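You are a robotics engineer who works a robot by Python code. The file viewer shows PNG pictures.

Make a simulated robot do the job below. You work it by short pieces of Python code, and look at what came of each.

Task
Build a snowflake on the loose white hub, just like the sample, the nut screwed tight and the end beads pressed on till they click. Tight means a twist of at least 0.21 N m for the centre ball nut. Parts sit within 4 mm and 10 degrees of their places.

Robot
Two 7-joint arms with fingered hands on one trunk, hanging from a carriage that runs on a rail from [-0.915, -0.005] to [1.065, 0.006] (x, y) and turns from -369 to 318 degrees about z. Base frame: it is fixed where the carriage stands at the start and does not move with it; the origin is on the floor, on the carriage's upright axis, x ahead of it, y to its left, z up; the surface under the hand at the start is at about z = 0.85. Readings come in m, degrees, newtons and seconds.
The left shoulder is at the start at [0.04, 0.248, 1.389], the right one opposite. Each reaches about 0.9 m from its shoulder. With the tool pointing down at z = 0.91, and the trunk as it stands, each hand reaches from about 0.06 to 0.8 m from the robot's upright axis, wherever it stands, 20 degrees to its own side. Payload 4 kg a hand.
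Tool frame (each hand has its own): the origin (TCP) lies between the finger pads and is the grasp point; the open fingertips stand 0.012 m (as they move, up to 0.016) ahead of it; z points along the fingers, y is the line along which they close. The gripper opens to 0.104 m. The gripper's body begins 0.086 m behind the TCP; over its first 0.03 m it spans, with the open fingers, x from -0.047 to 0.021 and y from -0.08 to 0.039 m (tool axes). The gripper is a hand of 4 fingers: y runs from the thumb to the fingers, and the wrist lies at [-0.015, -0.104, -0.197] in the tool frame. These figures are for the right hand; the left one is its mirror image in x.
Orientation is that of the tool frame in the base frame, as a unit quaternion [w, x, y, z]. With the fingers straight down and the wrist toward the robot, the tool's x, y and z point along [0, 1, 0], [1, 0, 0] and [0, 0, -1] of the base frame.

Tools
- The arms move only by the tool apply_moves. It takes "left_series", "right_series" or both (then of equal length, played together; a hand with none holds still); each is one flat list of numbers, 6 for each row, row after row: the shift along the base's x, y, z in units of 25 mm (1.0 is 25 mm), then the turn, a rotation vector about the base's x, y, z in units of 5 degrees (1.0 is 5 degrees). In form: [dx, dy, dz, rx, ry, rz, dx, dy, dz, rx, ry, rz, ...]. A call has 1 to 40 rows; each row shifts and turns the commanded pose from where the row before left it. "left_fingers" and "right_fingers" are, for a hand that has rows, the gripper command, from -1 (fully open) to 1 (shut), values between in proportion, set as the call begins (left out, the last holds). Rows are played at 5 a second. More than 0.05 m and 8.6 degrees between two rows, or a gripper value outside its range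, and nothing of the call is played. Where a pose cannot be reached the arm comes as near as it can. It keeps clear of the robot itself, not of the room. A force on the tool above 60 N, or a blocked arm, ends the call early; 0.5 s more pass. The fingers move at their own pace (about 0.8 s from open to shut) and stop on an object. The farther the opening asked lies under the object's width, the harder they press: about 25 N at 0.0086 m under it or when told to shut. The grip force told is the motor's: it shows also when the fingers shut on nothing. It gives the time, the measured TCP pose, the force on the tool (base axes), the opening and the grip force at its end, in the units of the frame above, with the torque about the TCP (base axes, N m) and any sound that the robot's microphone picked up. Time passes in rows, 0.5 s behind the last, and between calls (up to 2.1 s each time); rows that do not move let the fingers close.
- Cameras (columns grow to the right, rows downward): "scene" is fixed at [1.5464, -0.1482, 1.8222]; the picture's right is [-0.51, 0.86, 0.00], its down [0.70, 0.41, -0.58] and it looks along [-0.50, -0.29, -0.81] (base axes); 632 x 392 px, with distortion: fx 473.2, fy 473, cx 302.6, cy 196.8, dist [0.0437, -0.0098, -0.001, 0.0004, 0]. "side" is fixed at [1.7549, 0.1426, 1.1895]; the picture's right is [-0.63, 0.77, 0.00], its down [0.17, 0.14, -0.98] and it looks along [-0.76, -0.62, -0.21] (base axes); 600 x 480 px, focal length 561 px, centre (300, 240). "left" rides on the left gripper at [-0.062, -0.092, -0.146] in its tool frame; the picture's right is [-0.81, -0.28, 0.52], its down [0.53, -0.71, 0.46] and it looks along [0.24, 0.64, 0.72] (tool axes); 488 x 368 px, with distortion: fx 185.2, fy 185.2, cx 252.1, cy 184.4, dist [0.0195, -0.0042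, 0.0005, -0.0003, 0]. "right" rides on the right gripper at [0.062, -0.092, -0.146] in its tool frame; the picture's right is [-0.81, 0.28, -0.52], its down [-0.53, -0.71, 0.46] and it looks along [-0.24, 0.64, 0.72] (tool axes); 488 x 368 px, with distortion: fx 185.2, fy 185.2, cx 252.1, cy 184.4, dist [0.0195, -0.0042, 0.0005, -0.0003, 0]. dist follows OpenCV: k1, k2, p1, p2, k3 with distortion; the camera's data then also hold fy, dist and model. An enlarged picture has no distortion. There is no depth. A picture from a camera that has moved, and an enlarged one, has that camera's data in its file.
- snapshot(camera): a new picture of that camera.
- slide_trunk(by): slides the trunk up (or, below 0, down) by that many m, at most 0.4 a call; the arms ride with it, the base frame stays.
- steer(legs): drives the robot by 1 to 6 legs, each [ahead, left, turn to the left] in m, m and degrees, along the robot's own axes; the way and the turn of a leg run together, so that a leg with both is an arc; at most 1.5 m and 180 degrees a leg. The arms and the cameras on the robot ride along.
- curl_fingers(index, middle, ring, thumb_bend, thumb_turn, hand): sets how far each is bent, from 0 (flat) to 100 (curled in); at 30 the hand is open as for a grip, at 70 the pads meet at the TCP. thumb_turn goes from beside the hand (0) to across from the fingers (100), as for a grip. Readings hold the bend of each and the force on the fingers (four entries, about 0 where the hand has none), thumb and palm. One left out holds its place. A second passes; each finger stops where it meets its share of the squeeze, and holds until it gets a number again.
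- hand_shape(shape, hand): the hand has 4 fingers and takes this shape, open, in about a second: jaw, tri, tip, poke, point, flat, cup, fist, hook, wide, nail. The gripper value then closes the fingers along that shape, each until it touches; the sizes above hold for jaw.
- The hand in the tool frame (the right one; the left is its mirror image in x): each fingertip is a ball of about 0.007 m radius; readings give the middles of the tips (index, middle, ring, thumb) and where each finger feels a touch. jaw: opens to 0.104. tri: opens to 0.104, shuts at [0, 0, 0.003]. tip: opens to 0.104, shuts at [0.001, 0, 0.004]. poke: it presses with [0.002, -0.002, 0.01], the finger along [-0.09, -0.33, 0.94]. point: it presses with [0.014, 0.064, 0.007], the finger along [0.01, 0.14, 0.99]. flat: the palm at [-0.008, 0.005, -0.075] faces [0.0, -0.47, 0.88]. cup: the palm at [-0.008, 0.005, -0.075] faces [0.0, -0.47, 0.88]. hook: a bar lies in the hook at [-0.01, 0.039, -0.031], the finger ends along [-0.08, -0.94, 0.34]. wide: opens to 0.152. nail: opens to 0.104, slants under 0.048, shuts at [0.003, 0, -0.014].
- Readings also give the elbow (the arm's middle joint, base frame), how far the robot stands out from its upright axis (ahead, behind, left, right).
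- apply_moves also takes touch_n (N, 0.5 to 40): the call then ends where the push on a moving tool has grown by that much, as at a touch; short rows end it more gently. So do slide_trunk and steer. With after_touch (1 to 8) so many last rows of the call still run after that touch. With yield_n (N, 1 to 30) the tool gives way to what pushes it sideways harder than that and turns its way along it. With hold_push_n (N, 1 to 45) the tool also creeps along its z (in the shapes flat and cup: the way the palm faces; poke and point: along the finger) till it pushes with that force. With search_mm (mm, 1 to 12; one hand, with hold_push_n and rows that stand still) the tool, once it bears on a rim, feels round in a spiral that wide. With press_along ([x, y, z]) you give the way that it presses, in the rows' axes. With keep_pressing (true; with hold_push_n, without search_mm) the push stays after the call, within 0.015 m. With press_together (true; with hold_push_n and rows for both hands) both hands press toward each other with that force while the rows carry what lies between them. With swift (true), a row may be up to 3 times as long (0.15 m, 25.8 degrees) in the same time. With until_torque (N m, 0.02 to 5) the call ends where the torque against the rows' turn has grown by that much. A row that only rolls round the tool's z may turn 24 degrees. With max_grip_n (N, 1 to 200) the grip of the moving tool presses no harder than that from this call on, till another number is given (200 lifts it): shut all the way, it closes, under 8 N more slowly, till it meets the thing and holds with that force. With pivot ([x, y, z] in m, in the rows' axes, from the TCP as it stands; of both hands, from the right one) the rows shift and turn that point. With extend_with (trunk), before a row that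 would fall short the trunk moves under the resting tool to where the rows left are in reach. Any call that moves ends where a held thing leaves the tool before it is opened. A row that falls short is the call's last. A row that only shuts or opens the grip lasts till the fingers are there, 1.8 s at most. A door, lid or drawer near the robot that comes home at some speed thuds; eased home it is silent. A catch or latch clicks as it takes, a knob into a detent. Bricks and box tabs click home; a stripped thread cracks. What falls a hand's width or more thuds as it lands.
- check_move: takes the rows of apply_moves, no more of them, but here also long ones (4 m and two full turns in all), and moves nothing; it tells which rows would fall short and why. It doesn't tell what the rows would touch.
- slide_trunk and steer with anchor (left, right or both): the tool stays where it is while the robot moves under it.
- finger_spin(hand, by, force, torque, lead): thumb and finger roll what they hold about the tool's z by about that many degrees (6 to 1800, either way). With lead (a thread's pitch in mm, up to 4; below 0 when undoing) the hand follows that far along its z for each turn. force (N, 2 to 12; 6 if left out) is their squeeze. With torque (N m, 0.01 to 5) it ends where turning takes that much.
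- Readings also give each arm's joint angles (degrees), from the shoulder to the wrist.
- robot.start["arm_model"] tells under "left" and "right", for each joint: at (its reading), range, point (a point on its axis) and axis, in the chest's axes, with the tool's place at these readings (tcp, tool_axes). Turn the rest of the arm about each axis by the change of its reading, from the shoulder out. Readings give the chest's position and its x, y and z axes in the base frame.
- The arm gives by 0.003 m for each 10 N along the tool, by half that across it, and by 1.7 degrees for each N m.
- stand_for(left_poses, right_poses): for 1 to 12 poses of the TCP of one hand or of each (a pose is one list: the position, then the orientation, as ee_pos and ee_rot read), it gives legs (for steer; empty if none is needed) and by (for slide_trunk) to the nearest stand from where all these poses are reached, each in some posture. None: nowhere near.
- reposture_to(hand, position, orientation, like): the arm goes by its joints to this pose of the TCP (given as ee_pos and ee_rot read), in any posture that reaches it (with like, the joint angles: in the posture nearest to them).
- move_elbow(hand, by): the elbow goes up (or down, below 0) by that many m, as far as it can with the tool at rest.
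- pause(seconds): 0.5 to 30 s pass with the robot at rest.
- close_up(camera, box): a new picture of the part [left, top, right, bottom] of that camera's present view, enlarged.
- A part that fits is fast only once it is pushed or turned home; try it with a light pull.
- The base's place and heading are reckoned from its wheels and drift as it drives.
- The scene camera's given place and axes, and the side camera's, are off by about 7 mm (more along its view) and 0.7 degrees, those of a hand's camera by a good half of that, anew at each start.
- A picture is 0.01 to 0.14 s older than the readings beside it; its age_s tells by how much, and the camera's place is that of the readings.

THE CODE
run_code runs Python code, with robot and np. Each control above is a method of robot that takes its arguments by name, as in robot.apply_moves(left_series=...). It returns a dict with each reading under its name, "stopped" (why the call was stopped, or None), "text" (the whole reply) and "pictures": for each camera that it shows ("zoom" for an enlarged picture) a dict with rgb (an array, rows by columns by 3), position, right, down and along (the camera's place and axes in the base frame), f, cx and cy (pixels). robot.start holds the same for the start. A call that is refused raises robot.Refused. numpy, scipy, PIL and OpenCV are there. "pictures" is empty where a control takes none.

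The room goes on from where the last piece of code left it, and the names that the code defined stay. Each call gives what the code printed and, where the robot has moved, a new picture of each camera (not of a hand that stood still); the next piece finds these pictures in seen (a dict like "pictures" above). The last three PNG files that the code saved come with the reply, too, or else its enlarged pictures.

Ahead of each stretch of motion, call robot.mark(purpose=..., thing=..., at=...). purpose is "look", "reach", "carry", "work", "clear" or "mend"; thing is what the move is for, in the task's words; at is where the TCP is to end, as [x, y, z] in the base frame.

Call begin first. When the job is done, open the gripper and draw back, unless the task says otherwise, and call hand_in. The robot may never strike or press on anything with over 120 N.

Request:
begin()

```text
The code runs in /workdir/runs/start0.
t: 0.0
left_ee_pos: [0.384, -0.0602, 1.1013]
left_ee_rot: [0.0, 0.707, 0.707, 0.0]
left_force: [-0.2, -0.7, 0.1]
left_moment: [0.0, -0.05, 0.0]
left_width: 0.1036
left_gripper_force: 0.0
left_shape: jaw
left_bend: [30.0, 30.0, 30.0, 30.0, 97.0]
left_finger forces: [0.0, 0.0, 0.0, 0.1, 0.0, 0.0]
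left_fingertips: [[-0.0064, 0.0583, 0.0031], [0.0107, 0.0589, 0.0038], [0.0283, 0.0599, 0.0001], [0.0007, -0.0595, 0.002]]
left_joint angles: [21.1, -0.5, -56.9, 120.4, -14.6, -111.3, 50.4]
left_elbow: [0.1715, 0.2188, 1.0913]
right_ee_pos: [0.419, -0.4786, 1.1774]
right_ee_rot: [0.0, 0.707, 0.707, 0.0]
right_force: [-0.2, -0.5, 0.0]
right_moment: [0.02, 0.0, 0.03]
right_width: 0.1034
right_gripper_force: 0.1
right_shape: jaw
right_bend: [30.0, 30.0, 30.0, 30.0, 97.0]
right_finger forces: [0.0, 0.0, 0.0, 0.0, 0.1, 0.0]
right_fingertips: [[0.006, 0.0573, 0.0033], [-0.0106, 0.0586, 0.0038], [-0.0278, 0.0586, -0.0001], [0.0001, -0.0591, 0.0019]]
right_joint angles: [-5.6, 145.4, -35.4, 124.7, 49.1, 4.0, 83.1]
right_elbow: [0.0908, -0.4457, 1.6433]
trunk travel left (down, up): [-0.511, 0.252]
robot x, y, heading: [0.0031, -0.0038, -0.1]
stands out: [0.495, 0.094, 0.316, 0.544]
chest position: [-0.0014, 0.0005, 1.3894]
chest axes: [[1.0, 0.0, 0.0], [0.0, 1.0, 0.0], [0.0, 0.0, 1.0]]
at 0 s; pictures: scene, right, left, side
```

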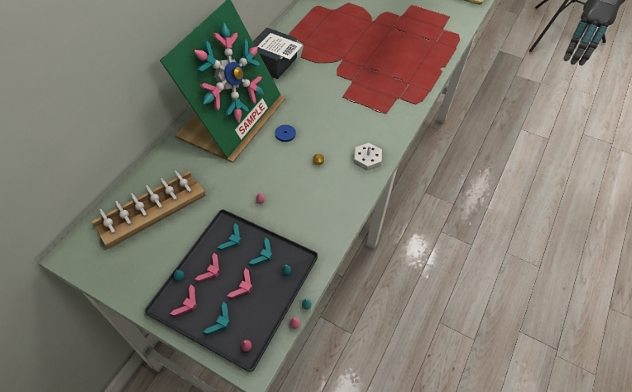

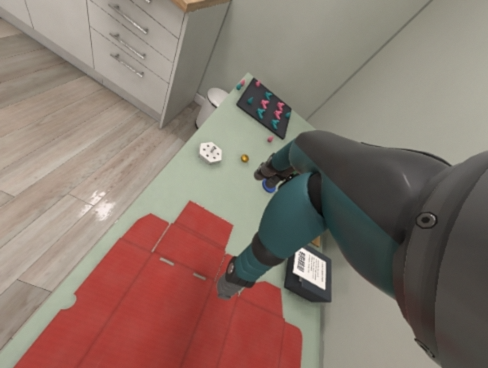

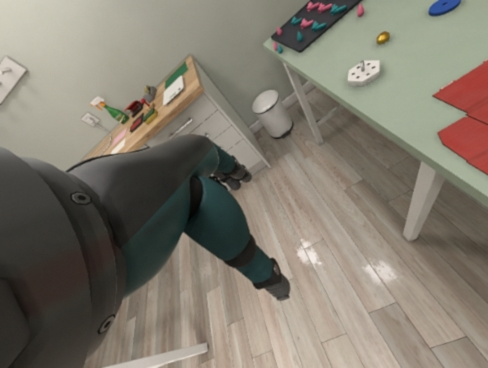

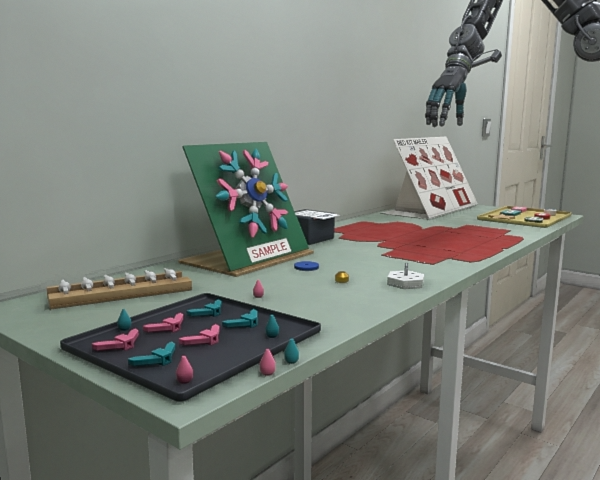

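```python
import numpy as np, cv2, json
from PIL import Image
print(robot.start.keys())
print(robot.start['arm_model'])
print({k:{kk:vv for kk,vv in v.items() if kk!='rgb'} for k,v in robot.start['pictures'].items()})
def cu(cam,box,name):
    r=robot.close_up(camera=cam,box=box)
    p=r['pictures']['zoom']
    Image.fromarray(p['rgb']).save(name)
    return p
Z={}
Z['s_sample']=cu('scene',[170,10,290,130],'a.png')
Z['d_sample']=cu('side',[195,135,315,255],'b.png')
Z['s_hub']=cu('scene',[265,105,395,195],'c.png')
print({k:{kk:(vv if kk!='rgb' else vv.shape) for kk,vv in v.items() } for k,v in Z.items()})
```

```text
dict_keys(['stopped', 'text', 't', 'left_ee_pos', 'left_ee_rot', 'left_force', 'left_moment', 'left_width', 'left_gripper_force', 'left_shape', 'left_bend', 'left_finger forces', 'left_fingertips', 'left_joint angles', 'left_elbow', 'right_ee_pos', 'right_ee_rot', 'right_force', 'right_moment', 'right_width', 'right_gripper_force', 'right_shape', 'right_bend', 'right_finger forces', 'right_fingertips', 'right_joint angles', 'right_elbow', 'trunk travel left (down, up)', 'robot x, y, heading', 'stands out', 'chest position', 'chest axes', 'pictures', 'arm_model'])
{'left': {'at': [21.05, -0.52, -56.85, 120.38, -14.59, -111.28, 50.37], 'range': [[-66.0, 170.0], [-23.0, 147.0], [-147.0, 147.0], [2.0, 144.0], [-164.0, 164.0], [-115.0, 115.0], [-172.0, 172.0]], 'point': [[0.04, 0.1765, 0.0], [0.04, 0.2483, 0.0], [0.075, 0.2474, -0.0908], [0.1722, 0.2196, -0.2965], [0.2184, 0.1256, -0.2453], [0.2797, -0.046, -0.0905], [0.3128, -0.046, -0.1345]], 'axis': [[0.0, -1.0, 0.0], [0.9332, 0.0, 0.3593], [-0.3592, 0.009, 0.9332], [-0.7831, -0.5468, -0.2962], [-0.2563, 0.7177, -0.6475], [-0.6151, -0.6378, -0.4635], [-0.6018, 0.0, 0.7986]], 'slides': [False, False, False, False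, False, False, False], 'tcp': [0.3841, -0.061, -0.2878], 'tool_axes': [[0.0001, 1.0, 0.0], [1.0, -0.0001, 0.0], [0.0, 0.0, -1.0]]}, 'right': {'at': [-5.65, 145.44, -35.44, 124.74, 49.14, 4.03, 83.14], 'range': [[-66.0, 170.0], [-23.0, 147.0], [-147.0, 147.0], [2.0, 144.0], [-164.0, 164.0], [-115.0, 115.0], [-172.0, 172.0]], 'point': [[0.04, -0.1765, 0.0], [0.04, -0.2483, 0.0], [0.0479, -0.3035, 0.0798], [0.0902, -0.447, 0.2534], [0.1727, -0.4775, 0.1768], [0.3145, -0.494, -0.0149], [0.3476, -0.494, -0.0588]], 'axis': [[0.0, -1.0, 0.0], [-0.9951, 0.0, 0.0984], [0.081, -0.5672, 0.8196], [0.6225, 0.671, 0.4028], [0.5935, -0.0692, -0.8019], [0.7931, -0.1195, 0.5973], [0.6016, 0.0007, -0.7988]], 'slides': [False, False, False, False, False, False, False], 'tcp': [0.4189, -0.4789, -0.2121], 'tool_axes': [[-0.0003, 1.0, 0.0006], [1.0, 0.0003, -0.0002], [-0.0002, 0.0006, -1.0]]}}
{'scene': {'position': array([ 1.5464, -0.1482,  1.8222]), 'right': array([-0.5064,  0.8623,  0.    ]), 'down': array([ 0.7011,  0.4117, -0.5822]), 'along': array([-0.502 , -0.2948, -0.813 ]), 'f': 473.2, 'cx': 302.6, 'cy': 196.8, 'fy': 473.0, 'dist': array([ 0.0437, -0.0098, -0.001 ,  0.0004,  0.    ]), 'model': 'radial', 'age_s': 0.047}, 'right': {'position': array([ 0.3265, -0.4177,  1.3241]), 'right': array([ 0.2749, -0.8116,  0.5156]), 'down': array([-0.7139, -0.5315, -0.4559]), 'along': array([ 0.644 , -0.2427, -0.7255]), 'f': 185.2, 'cx': 252.1, 'cy': 184.4, 'fy': 185.2, 'dist': array([ 0.0195, -0.0042,  0.0005, -0.0003,  0.    ]), 'model': 'radial', 'age_s': 0.044}, 'left': {'position': array([ 0.2923, -0.1231,  1.2471]), 'right': array([-0.2757, -0.8106, -0.5165]), 'down': array([-0.7121,  0.5332, -0.4566]), 'along': array([ 0.6456,  0.2419, -0.7244]), 'f': 185.2, 'cx': 252.1, 'cy': 184.4, 'fy':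 185.2, 'dist': array([ 0.0195, -0.0042,  0.0005, -0.0003,  0.    ]), 'model': 'radial', 'age_s': 0.045}, 'side': {'position': array([1.7549, 0.1426, 1.1895]), 'right': array([-0.6334,  0.7738,  0.    ]), 'down': array([ 0.1656,  0.1356, -0.9768]), 'along': array([-0.7559, -0.6187, -0.214 ]), 'f': 561.2, 'cx': 300.0, 'cy': 240.0, 'age_s': 0.047}}
{'s_sample': {'position': array([ 1.5464, -0.1482,  1.8222]), 'right': array([-0.5064,  0.8623,  0.    ]), 'down': array([ 0.7011,  0.4117, -0.5822]), 'along': array([-0.502 , -0.2948, -0.813 ]), 'f': 1549.8, 'cx': 552.7, 'cy': 607.2, 'age_s': 0.047, 'rgb': (389, 632, 3)}, 'd_sample': {'position': array([1.7549, 0.1426, 1.1895]), 'right': array([-0.6334,  0.7738,  0.    ]), 'down': array([ 0.1656,  0.1356, -0.9768]), 'along': array([-0.7559, -0.6187, -0.214 ]), 'f': 2245.0, 'cx': 480.0, 'cy': 420.0, 'age_s': 0.047, 'rgb': (480, 600, 3)}, 's_hub': {'position': array([ 1.5464, -0.1482,  1.8222]), 'right': array([-0.5064,  0.8623,  0.    ]), 'down': array([ 0.7011,  0.4117, -0.5822]), 'along': array([-0.502 , -0.2948, -0.813 ]), 'f': 2051.2, 'cx': 197.6, 'cy': 397.1, 'age_s': 0.047, 'rgb': (389, 632, 3)}}
at 0 s; pictures: a.png, b.png, c.png
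```

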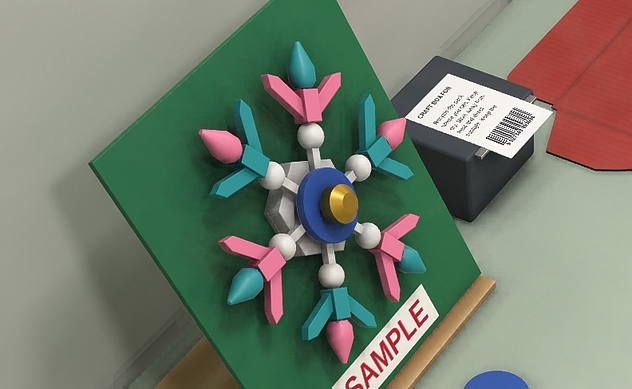

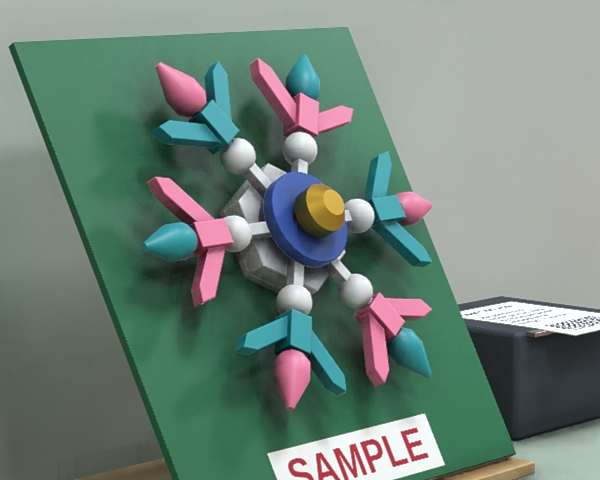

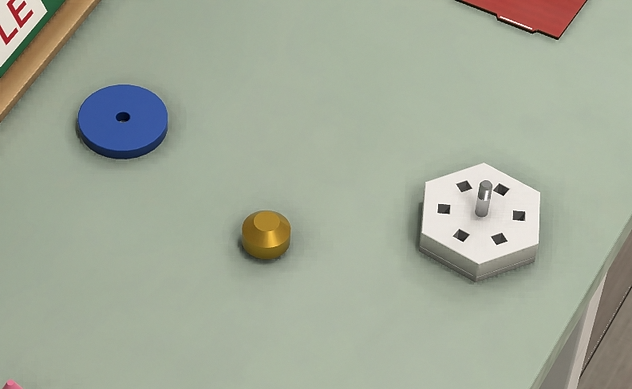

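```python
Z['s_rods']=cu('scene',[85,160,215,255],'a.png')
Z['d_rods']=cu('side',[40,230,200,330],'b.png')
Z['s_tray']=cu('scene',[140,200,330,375],'c.png')
```

```text
at 0 s; pictures: a.png, b.png, c.png
```

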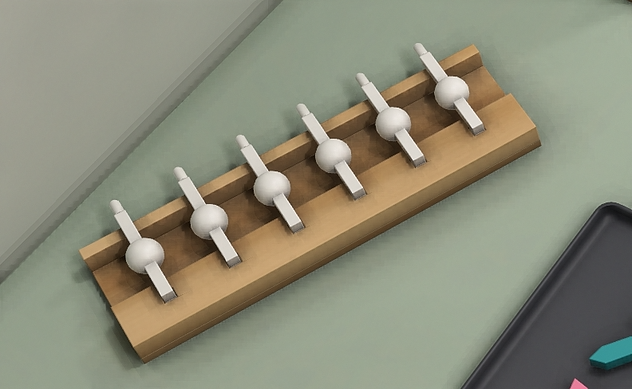

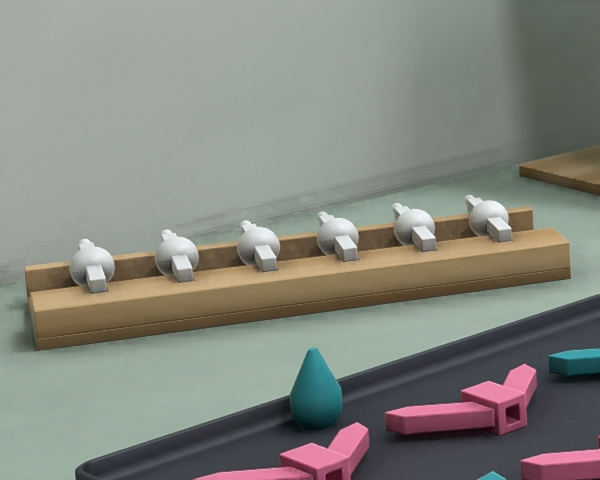

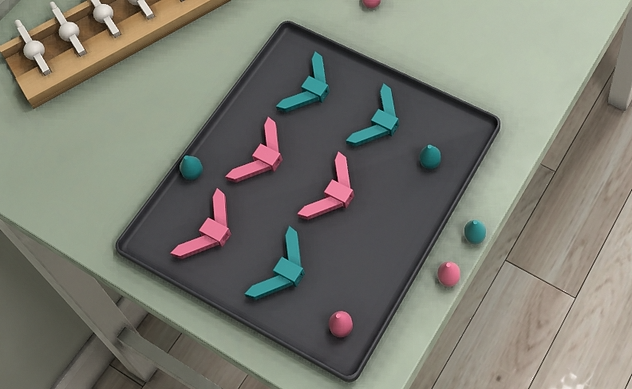

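```python
Z['d_hub']=cu('side',[330,235,430,315],'a.png')
Z['d_tray']=cu('side',[80,285,220,390],'b.png')
Z['d_tray2']=cu('side',[180,275,320,390],'c.png')
```

```text
at 0 s; pictures: a.png, b.png, c.png
```

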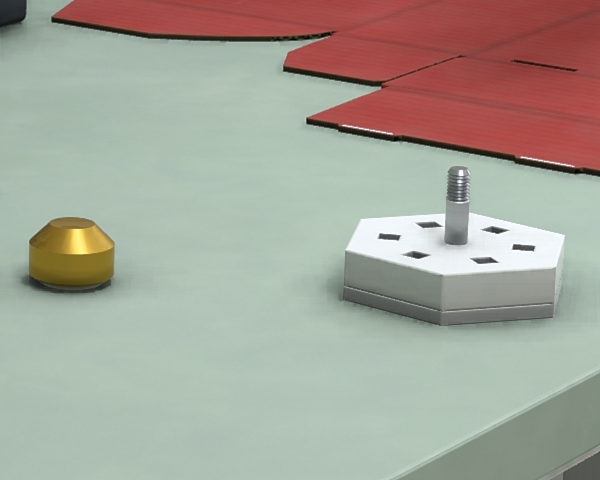

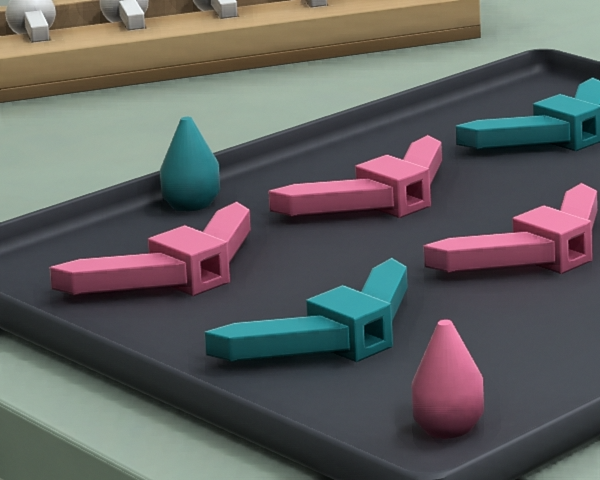

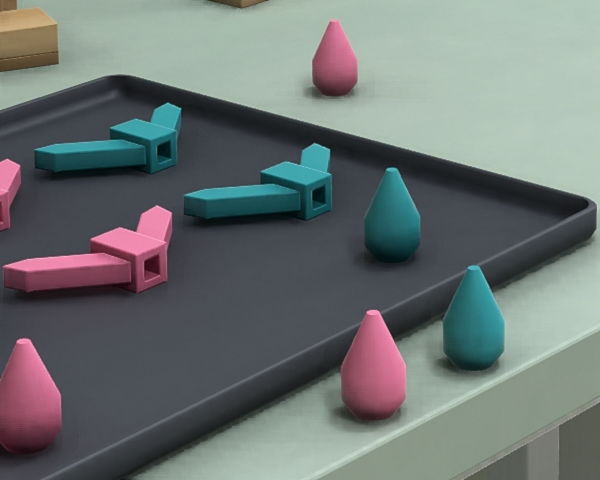

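```python
Z['s_rods2']=cu('scene',[90,195,160,245],'a.png')
Z['d_rods2']=cu('side',[45,255,125,315],'b.png')
Z['d_sample2']=cu('side',[215,150,295,230],'c.png')
```

```text
at 0 s; pictures: a.png, b.png, c.png
```

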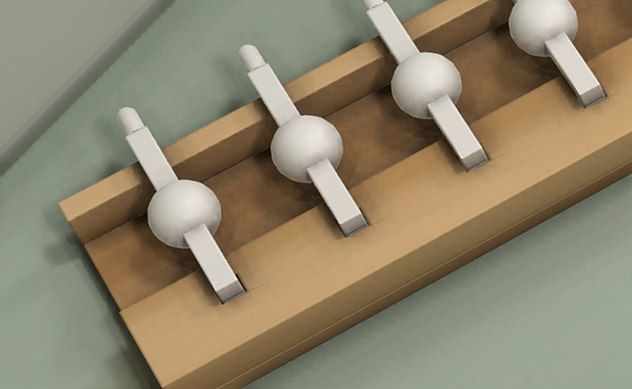

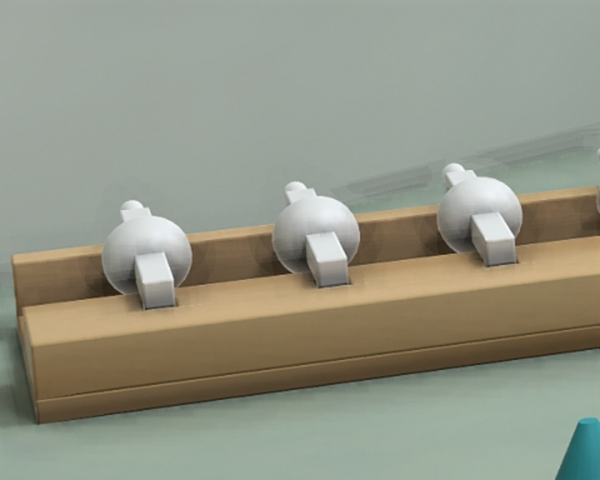

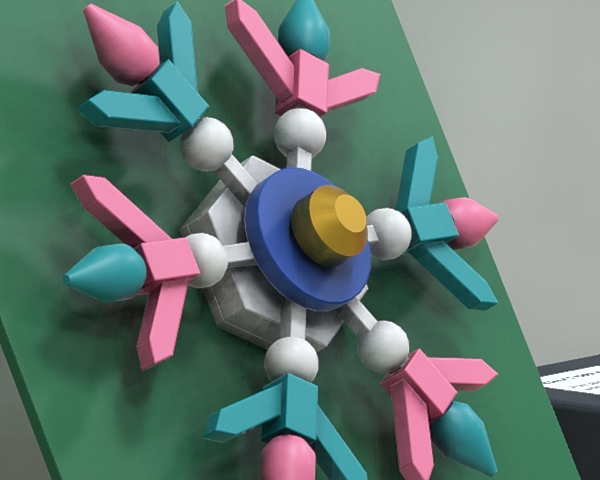

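```python
Z['s_sample2']=cu('scene',[190,20,275,75],'a.png')
Z['s_sample3']=cu('scene',[190,60,275,125],'b.png')
Z['s_hub2']=cu('scene',[335,135,400,175],'c.png')
```

```text
at 0 s; pictures: a.png, b.png, c.png
```

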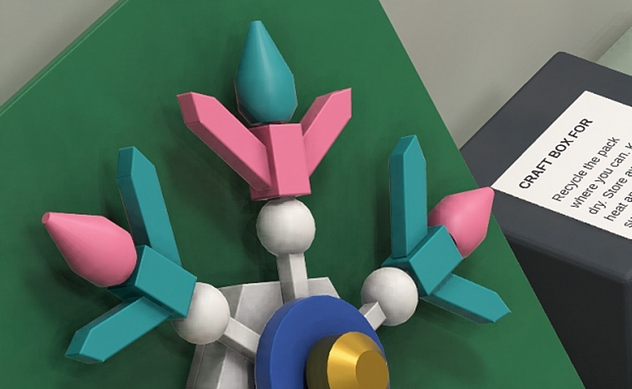

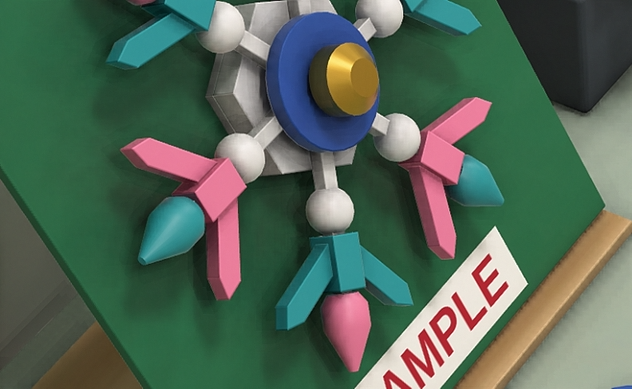

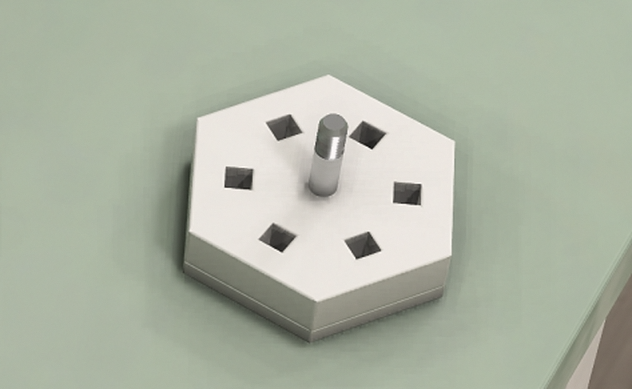

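```python
from scipy.spatial.transform import Rotation as Rot
from scipy.optimize import least_squares
np.set_printoptions(precision=4,suppress=True,linewidth=160)
def ray(p,uv):
    u,v=uv
    f=p['f']; fy=p.get('fy',f)
    x=(u-p['cx'])/f; y=(v-p['cy'])/fy
    if 'dist' in p and p['dist'] is not None:
        K=np.eye(3)
        xy=cv2.undistortPoints(np.array([[[x,y]]],float),K,np.array(p['dist'],float))[0,0]
        x,y=xy
    d=np.array(p['right'])*x+np.array(p['down'])*y+np.array(p['along'])
    return np.array(p['position'],float),d/np.linalg.norm(d)
def onz(p,uv,z):
    o,d=ray(p,uv); return o+d*(z-o[2])/d[2]
def proj(p,X):
    X=np.atleast_2d(X)-np.array(p['position'])
    z=X@np.array(p['along']); x=X@np.array(p['right'])/z; y=X@np.array(p['down'])/z
    if 'dist' in p and p['dist'] is not None:
        k1,k2,p1,p2,k3=p['dist']; r2=x*x+y*y
        s=1+k1*r2+k2*r2**2+k3*r2**3
        x,y=x*s+2*p1*x*y+p2*(r2+2*x*x), y*s+p1*(r2+2*y*y)+2*p2*x*y
    return np.c_[p['f']*x+p['cx'],p.get('fy',p['f'])*y+p['cy']]
def tri(*obs):
    A=np.zeros((3,3));b=np.zeros(3)
    rs=[ray(p,uv) for p,uv in obs]
    for o,d in rs:
        M=np.eye(3)-np.outer(d,d);A+=M;b+=M@o
    X=np.linalg.solve(A,b)
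    e=[np.linalg.norm(np.cross(X-o,d)) for o,d in rs]
    return X,np.array(e)
print('stud top',tri((Z['s_hub2'],(333,124)),(Z['d_hub'],(459,169))))
print('hex corner',tri((Z['s_hub2'],(317,302)),(Z['d_hub'],(442,275))))
print('hex corner bottom',tri((Z['s_hub2'],(313,342)),(Z['d_hub'],(441,325))))
print('nut top',tri((Z['s_hub'],(266,221)),(Z['d_hub'],(72,223))))
for n,a,b in [('teal L',(192,163),('d_tray',(186,118))),('pink tray',(341,319),('d_tray',(445,321))),('teal R',(430,150),('d_tray2',(391,169))),('teal T',(477,226),('d_tray2',(474,267))),('pink T',(450,267),('d_tray2',(373,312)))]:
    print(n,tri((Z['s_tray'],a),(Z[b[0]],b[1])))
for a,b in [((127,112),(132,204)),((249,49),(295,186))]:
    print('rod tip',tri((Z['s_rods2'],a),(Z['d_rods2'],b)))
for a,b in [((185,213),(147,256)),((307,149),(316,235)),((427,86),(480,216))]:
    print('rod ball',tri((Z['s_rods2'],a),(Z['d_rods2'],b)))
```

```text
stud top (array([ 0.7416, -0.4097,  0.8903]), array([0.0079, 0.0079]))
hex corner (array([ 0.7786, -0.3939,  0.8636]), array([0.0073, 0.0073]))
hex corner bottom (array([ 0.7779, -0.3936,  0.8459]), array([0.007, 0.007]))
nut top (array([ 0.817 , -0.5197,  0.868 ]), array([0.0074, 0.0074]))
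teal L (array([ 1.28  , -0.6104,  0.8925]), array([0.0023, 0.0023]))
pink tray (array([ 1.3318, -0.4001,  0.8893]), array([0.0029, 0.0029]))
teal R (array([ 1.1476, -0.4177,  0.8884]), array([0.0053, 0.0053]))
teal T (array([ 1.1917, -0.3394,  0.8841]), array([0.0047, 0.0047]))
pink T (array([ 1.239 , -0.3414,  0.8833]), array([0.0041, 0.0041]))
rod tip (array([ 1.2369, -0.8855,  0.8787]), array([0.0043, 0.0043]))
rod tip (array([ 1.1999, -0.8702,  0.878 ]), array([0.0043, 0.0043]))
rod ball (array([ 1.2546, -0.8455,  0.8766]), array([0.0043, 0.0043]))
rod ball (array([ 1.2182, -0.8296,  0.8766]), array([0.0046, 0.0046]))
rod ball (array([ 1.1814, -0.8139,  0.876 ]), array([0.0049, 0.0049]))
at 0 s; pictures: none, as the robot has not moved
```

```python
import time, os
SZ={'scene':(632,392),'side':(600,480),'left':(488,368),'right':(488,368)}
def zoom(cam,uv,k=6):
    W,H=SZ[cam]; w,h=W/k,H/k
    l=min(max(uv[0]-w/2,0),W-w); t=min(max(uv[1]-h/2,0),H-h)
    r=robot.close_up(camera=cam,box=[float(l),float(t),float(l+w),float(t+h)])
    p=dict(r['pictures']['zoom']); p['cam']=cam
    return p
def show(p,name,s=2,crop=None,grid=None,draw=None):
    im=p['rgb'] if isinstance(p,dict) else p
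    x0=y0=0
    if crop is not None:
        x0,y0,x1,y1=[int(c) for c in crop]; x0=max(x0,0);y0=max(y0,0); im=im[y0:y1,x0:x1]
    im=cv2.resize(np.ascontiguousarray(im),None,fx=s,fy=s,interpolation=cv2.INTER_CUBIC)
    T=lambda q:((np.asarray(q,float)-[x0,y0]+0.5)*s-0.5)
    if grid:
        H,W=im.shape[:2]
        for gx in range(int(np.ceil(x0/grid))*grid,int(x0+W/s),grid):
            X=int(round(T([gx,0])[0])); cv2.line(im,(X,0),(X,8),(255,255,0),1); cv2.putText(im,str(gx),(X+2,18),0,0.4,(255,255,0),1)
        for gy in range(int(np.ceil(y0/grid))*grid,int(y0+H/s),grid):
            Y=int(round(T([0,gy])[1])); cv2.line(im,(0,Y),(8,Y),(255,255,0),1); cv2.putText(im,str(gy),(10,Y+4),0,0.4,(255,255,0),1)
    if draw:
        for kind,pts,col in draw:
            q=T(pts)
            if kind=='l': cv2.polylines(im,[np.round(q*16).astype(np.int32)],False,col,1,cv2.LINE_AA,4)
            else:
                for a in np.atleast_2d(q): cv2.circle(im,tuple(int(v) for v in np.round(a*16)),int(16*(1.2 if kind=='p' else 4)),col,-1 if kind=='p' else 1,cv2.LINE_AA,4)
    if name: Image.fromarray(im).save(name)
    return im
t0=time.time()
P0=robot.start['pictures']
Z['sV']=zoom('scene',(200,285)); Z['dV']=zoom('side',(135,345))
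print(time.time()-t0,{k:v for k,v in Z['sV'].items() if k!='rgb'},Z['sV']['rgb'].shape)
show(Z['sV'],'a.png'); show(Z['dV'],'b.png')
print(os.cpu_count())
```

```text
2.3811309337615967 {'position': array([ 1.5464, -0.1482,  1.8222]), 'right': array([-0.5064,  0.8623,  0.    ]), 'down': array([ 0.7011,  0.4117, -0.5822]), 'along': array([-0.502 , -0.2948, -0.813 ]), 'f': 2822.1, 'cx': 925.6, 'cy': -330.1, 'age_s': 0.047, 'cam': 'scene'} (389, 632, 3)
2
at 0 s; pictures: a.png, b.png
```

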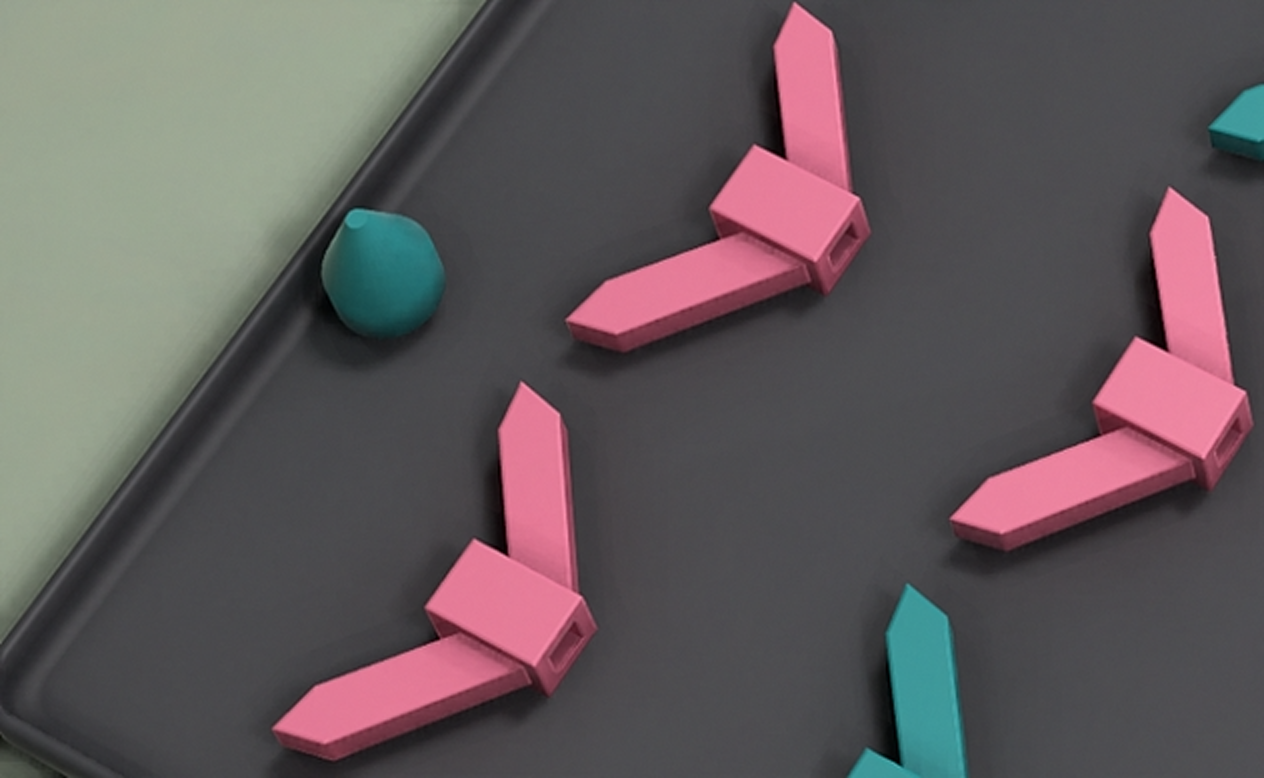

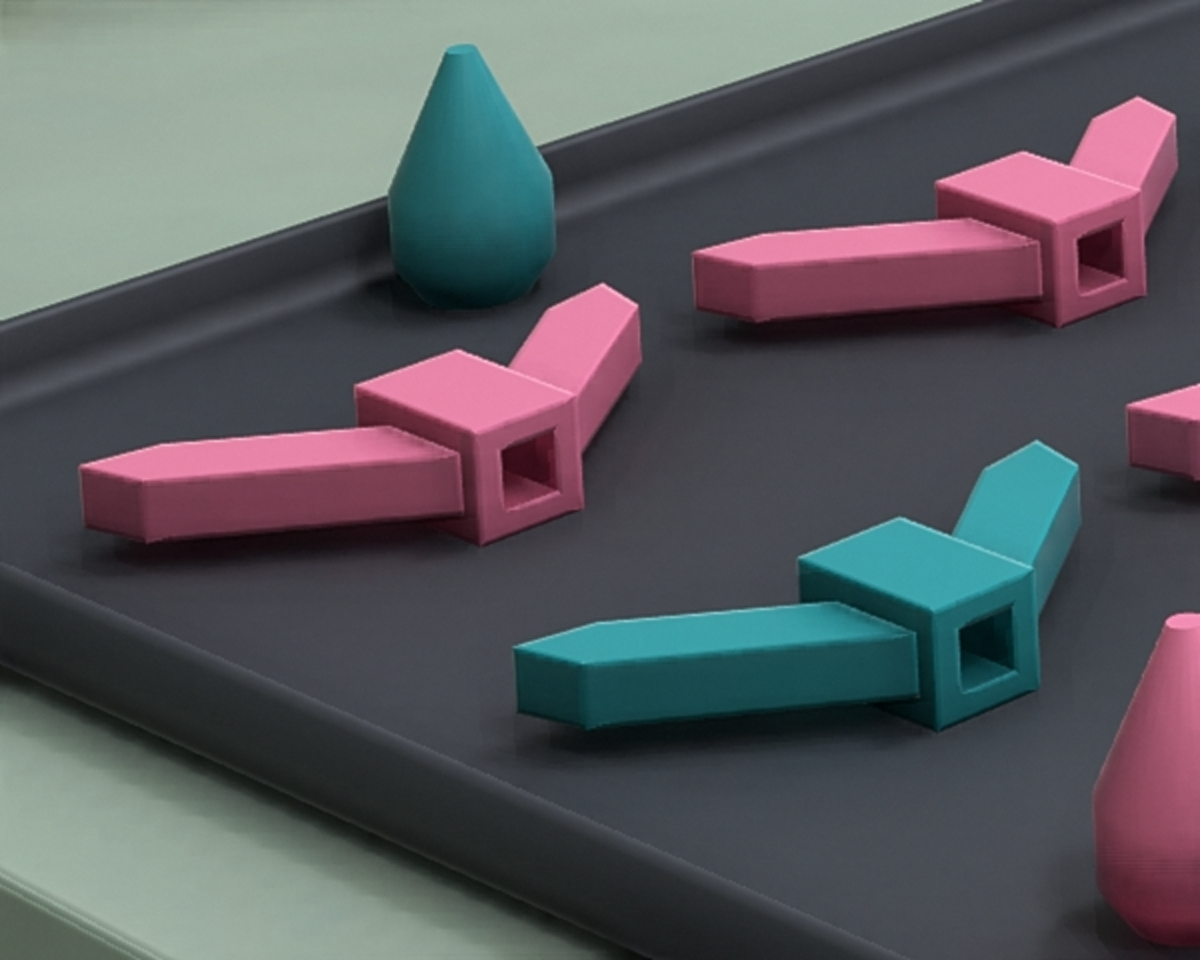

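```python
src=r'''
import numpy as np, cv2
from scipy.spatial.transform import Rotation as Rot
from scipy.spatial import ConvexHull
from scipy.optimize import least_squares
from scipy.ndimage import map_coordinates, gaussian_filter
def T_(R=np.eye(3),t=(0,0,0)):
    T=np.eye(4);T[:3,:3]=R;T[:3,3]=t;return T
def Rz(a): return Rot.from_euler('z',a,degrees=True).as_matrix()
def Ry(a): return Rot.from_euler('y',a,degrees=True).as_matrix()
def Rx(a): return Rot.from_euler('x',a,degrees=True).as_matrix()
def Rv(v): return Rot.from_rotvec(np.radians(v)).as_matrix()
def inv(T): return T_(T[:3,:3].T,-T[:3,:3].T@T[:3,3])
def ap(T,X): return np.asarray(X)@T[:3,:3].T+T[:3,3]
def q2R(q): return Rot.from_quat([q[1],q[2],q[3],q[0]]).as_matrix()
def R2q(R):
    q=Rot.from_matrix(R).as_quat(); return [float(q[3]),float(q[0]),float(q[1]),float(q[2])]
def D6(d): return T_(Rv(d[3:6]),np.asarray(d[:3]))   # mm, deg
def camT(p):
    R=np.c_[p['right'],p['down'],p['along']]; U,_,Vt=np.linalg.svd(R)
    return T_(U@Vt,np.array(p['position'])*1000)
def pr(p,Xc):
    return np.stack([p['f']*Xc[...,0]/Xc[...,2]+p['cx']-0.5,p['f']*Xc[...,1]/Xc[...,2]+p['cy']-0.5],-1)
# ---- primitives: give segments A,B, mask, and point sets of convex occluders (mm)
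def prism(poly,z0,z1,T=None,occ=True,top=True,bot=True,vert=True):
    poly=np.asarray(poly,float);n=len(poly)
    lo=np.c_[poly,np.full(n,z0)];hi=np.c_[poly,np.full(n,z1)]
    if T is not None: lo=ap(T,lo);hi=ap(T,hi)
    A=[];B=[]
    if top:A.append(hi);B.append(np.roll(hi,-1,0))
    if bot:A.append(lo);B.append(np.roll(lo,-1,0))
    if vert:A.append(lo);B.append(hi)
    A=np.vstack(A);B=np.vstack(B)
    return A,B,np.ones(len(A),bool),[np.vstack([lo,hi])] if occ else []
def loop(pts):
    pts=np.asarray(pts,float);return pts,np.roll(pts,-1,0),np.ones(len(pts),bool),[]
NC=36;ANG=np.arange(NC+1)*2*np.pi/NC;ANM=(ANG[:-1]+ANG[1:])/2
def revolve(prof,c,T=None,sharp=(),occ=True):
    # prof: (z,r) from low z to high z, closed by flat caps; axis z of T
    if T is not None: c=ap(inv(T),c)
    prof=np.asarray(prof,float);z=prof[:,0];r=prof[:,1];n=len(prof)
    rho=np.hypot(c[0],c[1]);pc=np.arctan2(c[1],c[0])
    A=[];B=[];M=[];fr=[np.full(NC,c[2]<z[0])]
    for i in range(n-1):
        k=(r[i+1]-r[i])/(z[i+1]-z[i]);q=(r[i]+k*(c[2]-z[i]))/rho
        fr.append(np.cos(ANM-pc)>q)
        a=np.arccos(np.clip(q,-1,1))
        for s in (1,-1):
            cs,sn=np.cos(pc+s*a),np.sin(pc+s*a)
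            A.append([[r[i]*cs,r[i]*sn,z[i]]]);B.append([[r[i+1]*cs,r[i+1]*sn,z[i+1]]]);M.append([abs(q)<0.98])
    fr.append(np.full(NC,c[2]>z[-1]))
    pts=[]
    for i in range(n):
        C=np.c_[r[i]*1.0025*np.cos(ANG),r[i]*1.0025*np.sin(ANG),np.full(NC+1,z[i])]
        A.append(C[:-1]);B.append(C[1:]);M.append((fr[i]!=fr[i+1])|((i in sharp)&fr[i]&fr[i+1]));pts.append(C[:-1:2])
    A=np.vstack(A);B=np.vstack(B);M=np.concatenate(M);pts=np.vstack(pts)
    if T is not None: A=ap(T,A);B=ap(T,B);pts=ap(T,pts)
    return A,B,M,[pts] if occ else []
_g=np.random.RandomState(0).randn(150,3);_g/=np.linalg.norm(_g,axis=1)[:,None]
def sphere(o,r,c):
    o=np.asarray(o,float);d=c-o;L=np.linalg.norm(d);d=d/L
    u=np.cross(d,[0.31,0.17,0.93]);u/=np.linalg.norm(u);v=np.cross(d,u)
    C=o+d*r*r/L+1.0025*r*np.sqrt(1-r*r/L/L)*(np.outer(np.cos(ANG),u)+np.outer(np.sin(ANG),v))
    return C[:-1],C[1:],np.ones(NC,bool),[o+r*_g]
def join(*ps):
    return np.vstack([p[0] for p in ps]),np.vstack([p[1] for p in ps]),np.concatenate([p[2] for p in ps]),sum([p[3] for p in ps],[])
def rect(x0,x1,y0,y1): return [(x0,y0),(x1,y0),(x1,y1),(x0,y1)]
def hidden(X,c,occs,eps=0.2):
    h=np.zeros(len(X),bool);d=c-X
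    for pts in occs:
        E=ConvexHull(pts).equations
        num=-(X@E[:,:3].T+E[:,3]+eps);den=d@E[:,:3].T
        with np.errstate(divide='ignore',invalid='ignore'): t=num/den
        tin=np.where(den<0,t,-np.inf).max(1);tout=np.where(den>0,t,np.inf).min(1)
        h|=(np.maximum(tin,0)<np.minimum(tout,1))
    return h
def samples(p,Tco,model,step=4,extra=()):
    # Tco: object -> camera
    c=inv(Tco)[:3,3];A,B,M,occ=model(c)
    a=pr(p,ap(Tco,A));b=pr(p,ap(Tco,B));L=np.linalg.norm(b-a,axis=1)
    idx=[];ts=[];acc=0
    for i in np.nonzero(M)[0]:
        if L[i]<step*1.5:
            acc+=L[i]
            if acc>=step*0.8 and L[i]>0.7: idx.append(i);ts.append(0.5);acc=0
        else:
            n=min(int(L[i]/step),200)
            for k in range(n): idx.append(i);ts.append((k+0.5)/n)
    idx=np.array(idx,int);ts=np.array(ts)
    X=A[idx]+(B-A)[idx]*ts[:,None]
    ok=~hidden(X,c,list(occ)+list(extra))
    uv=pr(p,ap(Tco,X));H,W=p['rgb'].shape[:2]
    ok&=(uv[:,0]>4)&(uv[:,0]<W-5)&(uv[:,1]>4)&(uv[:,1]<H-5)
    idx=idx[ok];tn=(b-a)[idx];tn/=np.linalg.norm(tn,axis=1)[:,None]
    return idx,uv[ok],tn,X[ok]
def search(p,uv,tn,R,thr=3.0):
    if '_f' not in p: p['_f']=gaussian_filter(p['rgb'].astype(np.float32),(0.6,0.6,0))
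    nr=np.c_[-tn[:,1],tn[:,0]];s=np.arange(-R-1.5,R+1.51,0.5)
    Q=uv[:,None,None,:]+s[None,:,None,None]*nr[:,None,None,:]+np.array([-1.2,0,1.2])[None,None,:,None]*tn[:,None,None,:]
    I=np.stack([map_coordinates(p['_f'][...,k],[Q[...,1],Q[...,0]],order=1,mode='nearest').mean(2) for k in range(3)],-1)
    G=np.linalg.norm(I[:,2:]-I[:,:-2],axis=-1)/np.sqrt(3);s=s[1:-1]
    pk=(G[:,1:-1]>=G[:,:-2])&(G[:,1:-1]>G[:,2:])
    sc=np.where(pk,np.sqrt(G[:,1:-1])*np.exp(-0.5*(s[1:-1]/(0.8*R))**2),0)
    j=sc.argmax(1)+1;i=np.arange(len(uv))
    g0,g1,g2=G[i,j-1],G[i,j],G[i,j+1]
    off=s[j]+0.25*(g0-g2)/np.minimum(g0-2*g1+g2,-1e-6)
    ok=(sc.max(1)>0)&(g1>thr)
    return uv+off[:,None]*nr,ok,g1
def eres(p,Tco,model,idx,m):
    A,B,_,_=model(inv(Tco)[:3,3])
    a=pr(p,ap(Tco,A[idx]));b=pr(p,ap(Tco,B[idx]));t=b-a;t/=np.linalg.norm(t,axis=1)[:,None]+1e-9
    return (m-a)[:,1]*t[:,0]-(m-a)[:,0]*t[:,1]
def fit(x0,views,Rs=(8,5,3,2),prior=None,step=4,verbose=True,scale=None):
    # views: list of dict(p, T(x)->Tco, m(x)->model, dep(optional idx list), extra(x), keep(uv,X), w)
    x=np.array(x0,float);n=len(x)
    for R in Rs:
        obs=[]
        for v in views:
            Tco=v['T'](x);idx,uv,tn,X=samples(v['p'],Tco,v['m'](x),step,v['extra'](x) if 'extra' in v else ())
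            if len(idx)==0: obs.append((idx,uv,np.zeros(0)));continue
            m,ok,g=search(v['p'],uv,tn,R*v.get('rs',1))
            if 'keep' in v: ok&=v['keep'](uv,X)
            obs.append((idx[ok],m[ok],np.minimum(g[ok]/15,1)**0.5*v.get('w',1)))
        sg=max(R/4,0.6)
        for it in range(4):
            H=np.zeros((n,n));gr=np.zeros(n);st=[]
            for v,(idx,m,w) in zip(views,obs):
                if len(idx)==0: st.append((0,0));continue
                f=lambda y:eres(v['p'],v['T'](y),v['m'](y),idx,m)
                r=f(x);dep=list(v.get('dep',range(n)));J=np.zeros((len(r),len(dep)))
                for k,d in enumerate(dep):
                    y=x.copy();y[d]+=0.01;J[:,k]=(f(y)-r)/0.01
                W=w*w/(1+(r/sg)**2)/4
                H[np.ix_(dep,dep)]+=J.T@(J*W[:,None]);gr[dep]+=J.T@(W*r)
                st.append((len(r),round(float(np.median(abs(r))),2)))
            if prior is not None:
                r=prior(x);J=np.stack([(prior(x+0.01*e)-r)/0.01 for e in np.eye(n)],1)
                H+=J.T@J;gr+=J.T@r
            H+=1e-4*np.eye(n);dx=-np.linalg.solve(H,gr);x=x+dx
            if abs(dx).max()<0.003:break
    if verbose: print('fit n,med:',st)
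    return x,np.sqrt(np.diag(np.linalg.inv(H)))
'''
open('geo.py','w').write(src); exec(src)
DIM=dict(hR=40.4,hH=18,hr=20,hs=7,sr=3,sh=44,
 vL=18,vW=13,vh=7,wa=50,wx=5,ww=8,wt=7,wl=42,wp=6,
 b0=5,bz1=4,br1=8.5,bz2=12,br2=9,bH=31,bt=1.8,
 rw=6,rb=30,rR=9,rs=57,rl=66,rt=2.6,rp=12,rpw=6,
 dR=24,dH=6,dh=3.5, nR=13,nz1=2,nz2=12,nH=20,nt=7,n0=11)
def m_hub(D):
    def f(c):
        hx=[(D['hR']*np.cos(a),D['hR']*np.sin(a)) for a in np.radians(30+60*np.arange(6))]
        ps=[prism(hx,-D['hH'],0,bot=False)]
        s=D['hs']/2
        for k in range(6): ps.append(loop(np.c_[rect(D['hr']-s,D['hr']+s,-s,s),np.zeros(4)]@Rz(60*k).T))
        ps.append(revolve([(0,D['sr']),(D['sh']-D['hH']-1,D['sr']),(D['sh']-D['hH'],D['sr']-0.8)],c))
        return join(*ps)
    return f   # origin: top face centre, x toward a hole
def m_V(D):
    def f(c):   # origin: centre of inner face, x outward
        w=D['vW']/2;h=D['vh']/2
        ps=[prism(rect(0,D['vL'],-w,w),-w,w),loop([(0,-h,-h),(0,h,-h),(0,h,h),(0,-h,h)]),loop([(D['vL'],-h,-h),(D['vL'],h,-h),(D['vL'],h,h),(D['vL'],-h,h)])]
        a=np.radians(D['wa']);u=np.array([np.cos(a),np.sin(a)]);n=np.array([-np.sin(a),np.cos(a)]);o=np.array([D['wx'],w]);q=D['ww']/2
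        pl=np.array([o-n*q+u*q/np.tan(a),o-n*q+u*(D['wl']-D['wp']),o+u*D['wl'],o+n*q+u*(D['wl']-D['wp']),o+n*q-u*q/np.tan(a)])
        for s in (1,-1): ps.append(prism(pl*[1,s],-D['wt']/2,D['wt']/2))
        return join(*ps)
    return f
def m_bead(D):
    return lambda c:revolve([(0,D['b0']),(D['bz1'],D['br1']),(D['bz2'],D['br2']),(D['bH'],D['bt'])],c,sharp=(3,))
def m_rod(D,peg=True):
    def f(c):  # origin: on the rod's axis over the peg's centre, x outward
        w=D['rw']/2
        ps=[prism(rect(-w,D['rs'],-w,w),-w,w),sphere((D['rb'],0,0),D['rR'],c),
            revolve([(D['rs'],D['rt']),(D['rl']-1.5,D['rt']),(D['rl']-0.4,D['rt']*0.7),(D['rl'],D['rt']*0.35)],c,T_(Ry(90)))]
        if peg: ps.append(prism(rect(-w,w,-w,w),-w-D['rp'],-w,top=False))
        return join(*ps)
    return f
def m_disc(D):
    return lambda c:join(revolve([(0,D['dR']),(D['dH'],D['dR'])],c,sharp=(1,)),loop(np.c_[D['dh']*np.cos(ANG[:-1:2]),D['dh']*np.sin(ANG[:-1:2]),np.full(18,D['dH'])]))
def m_nut(D):
    return lambda c:revolve([(0,D['n0']),(D['nz1'],D['nR']),(D['nz2'],D['nR']),(D['nH'],D['nt'])],c,sharp=(2,3))
# pictures
Z['sH']=zoom('scene',(345,156)); Z['dH']=zoom('side',(378,275))
Z['sD']=zoom('scene',(290,165)); Z['dD']=zoom('side',(290,275))
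Z['sR1']=zoom('scene',(135,212)); Z['dR1']=zoom('side',(90,285))
Z['sR2']=zoom('scene',(165,192)); Z['dR2']=zoom('side',(150,280))
Z['sV2']=zoom('scene',(250,252)); Z['dV2']=zoom('side',(230,325))
Z['sV3']=zoom('scene',(255,325)); Z['dV3']=zoom('side',(245,355))
Z['sB']=zoom('scene',(290,300)); Z['sD2']=zoom('scene',(290,135));Z['sB2']=zoom('scene',(260,200))
show(Z['sH'],'a.png'); show(Z['dH'],'b.png'); show(Z['dR2'],'c.png')
```

```text
at 0 s; pictures: a.png, b.png, c.png
```

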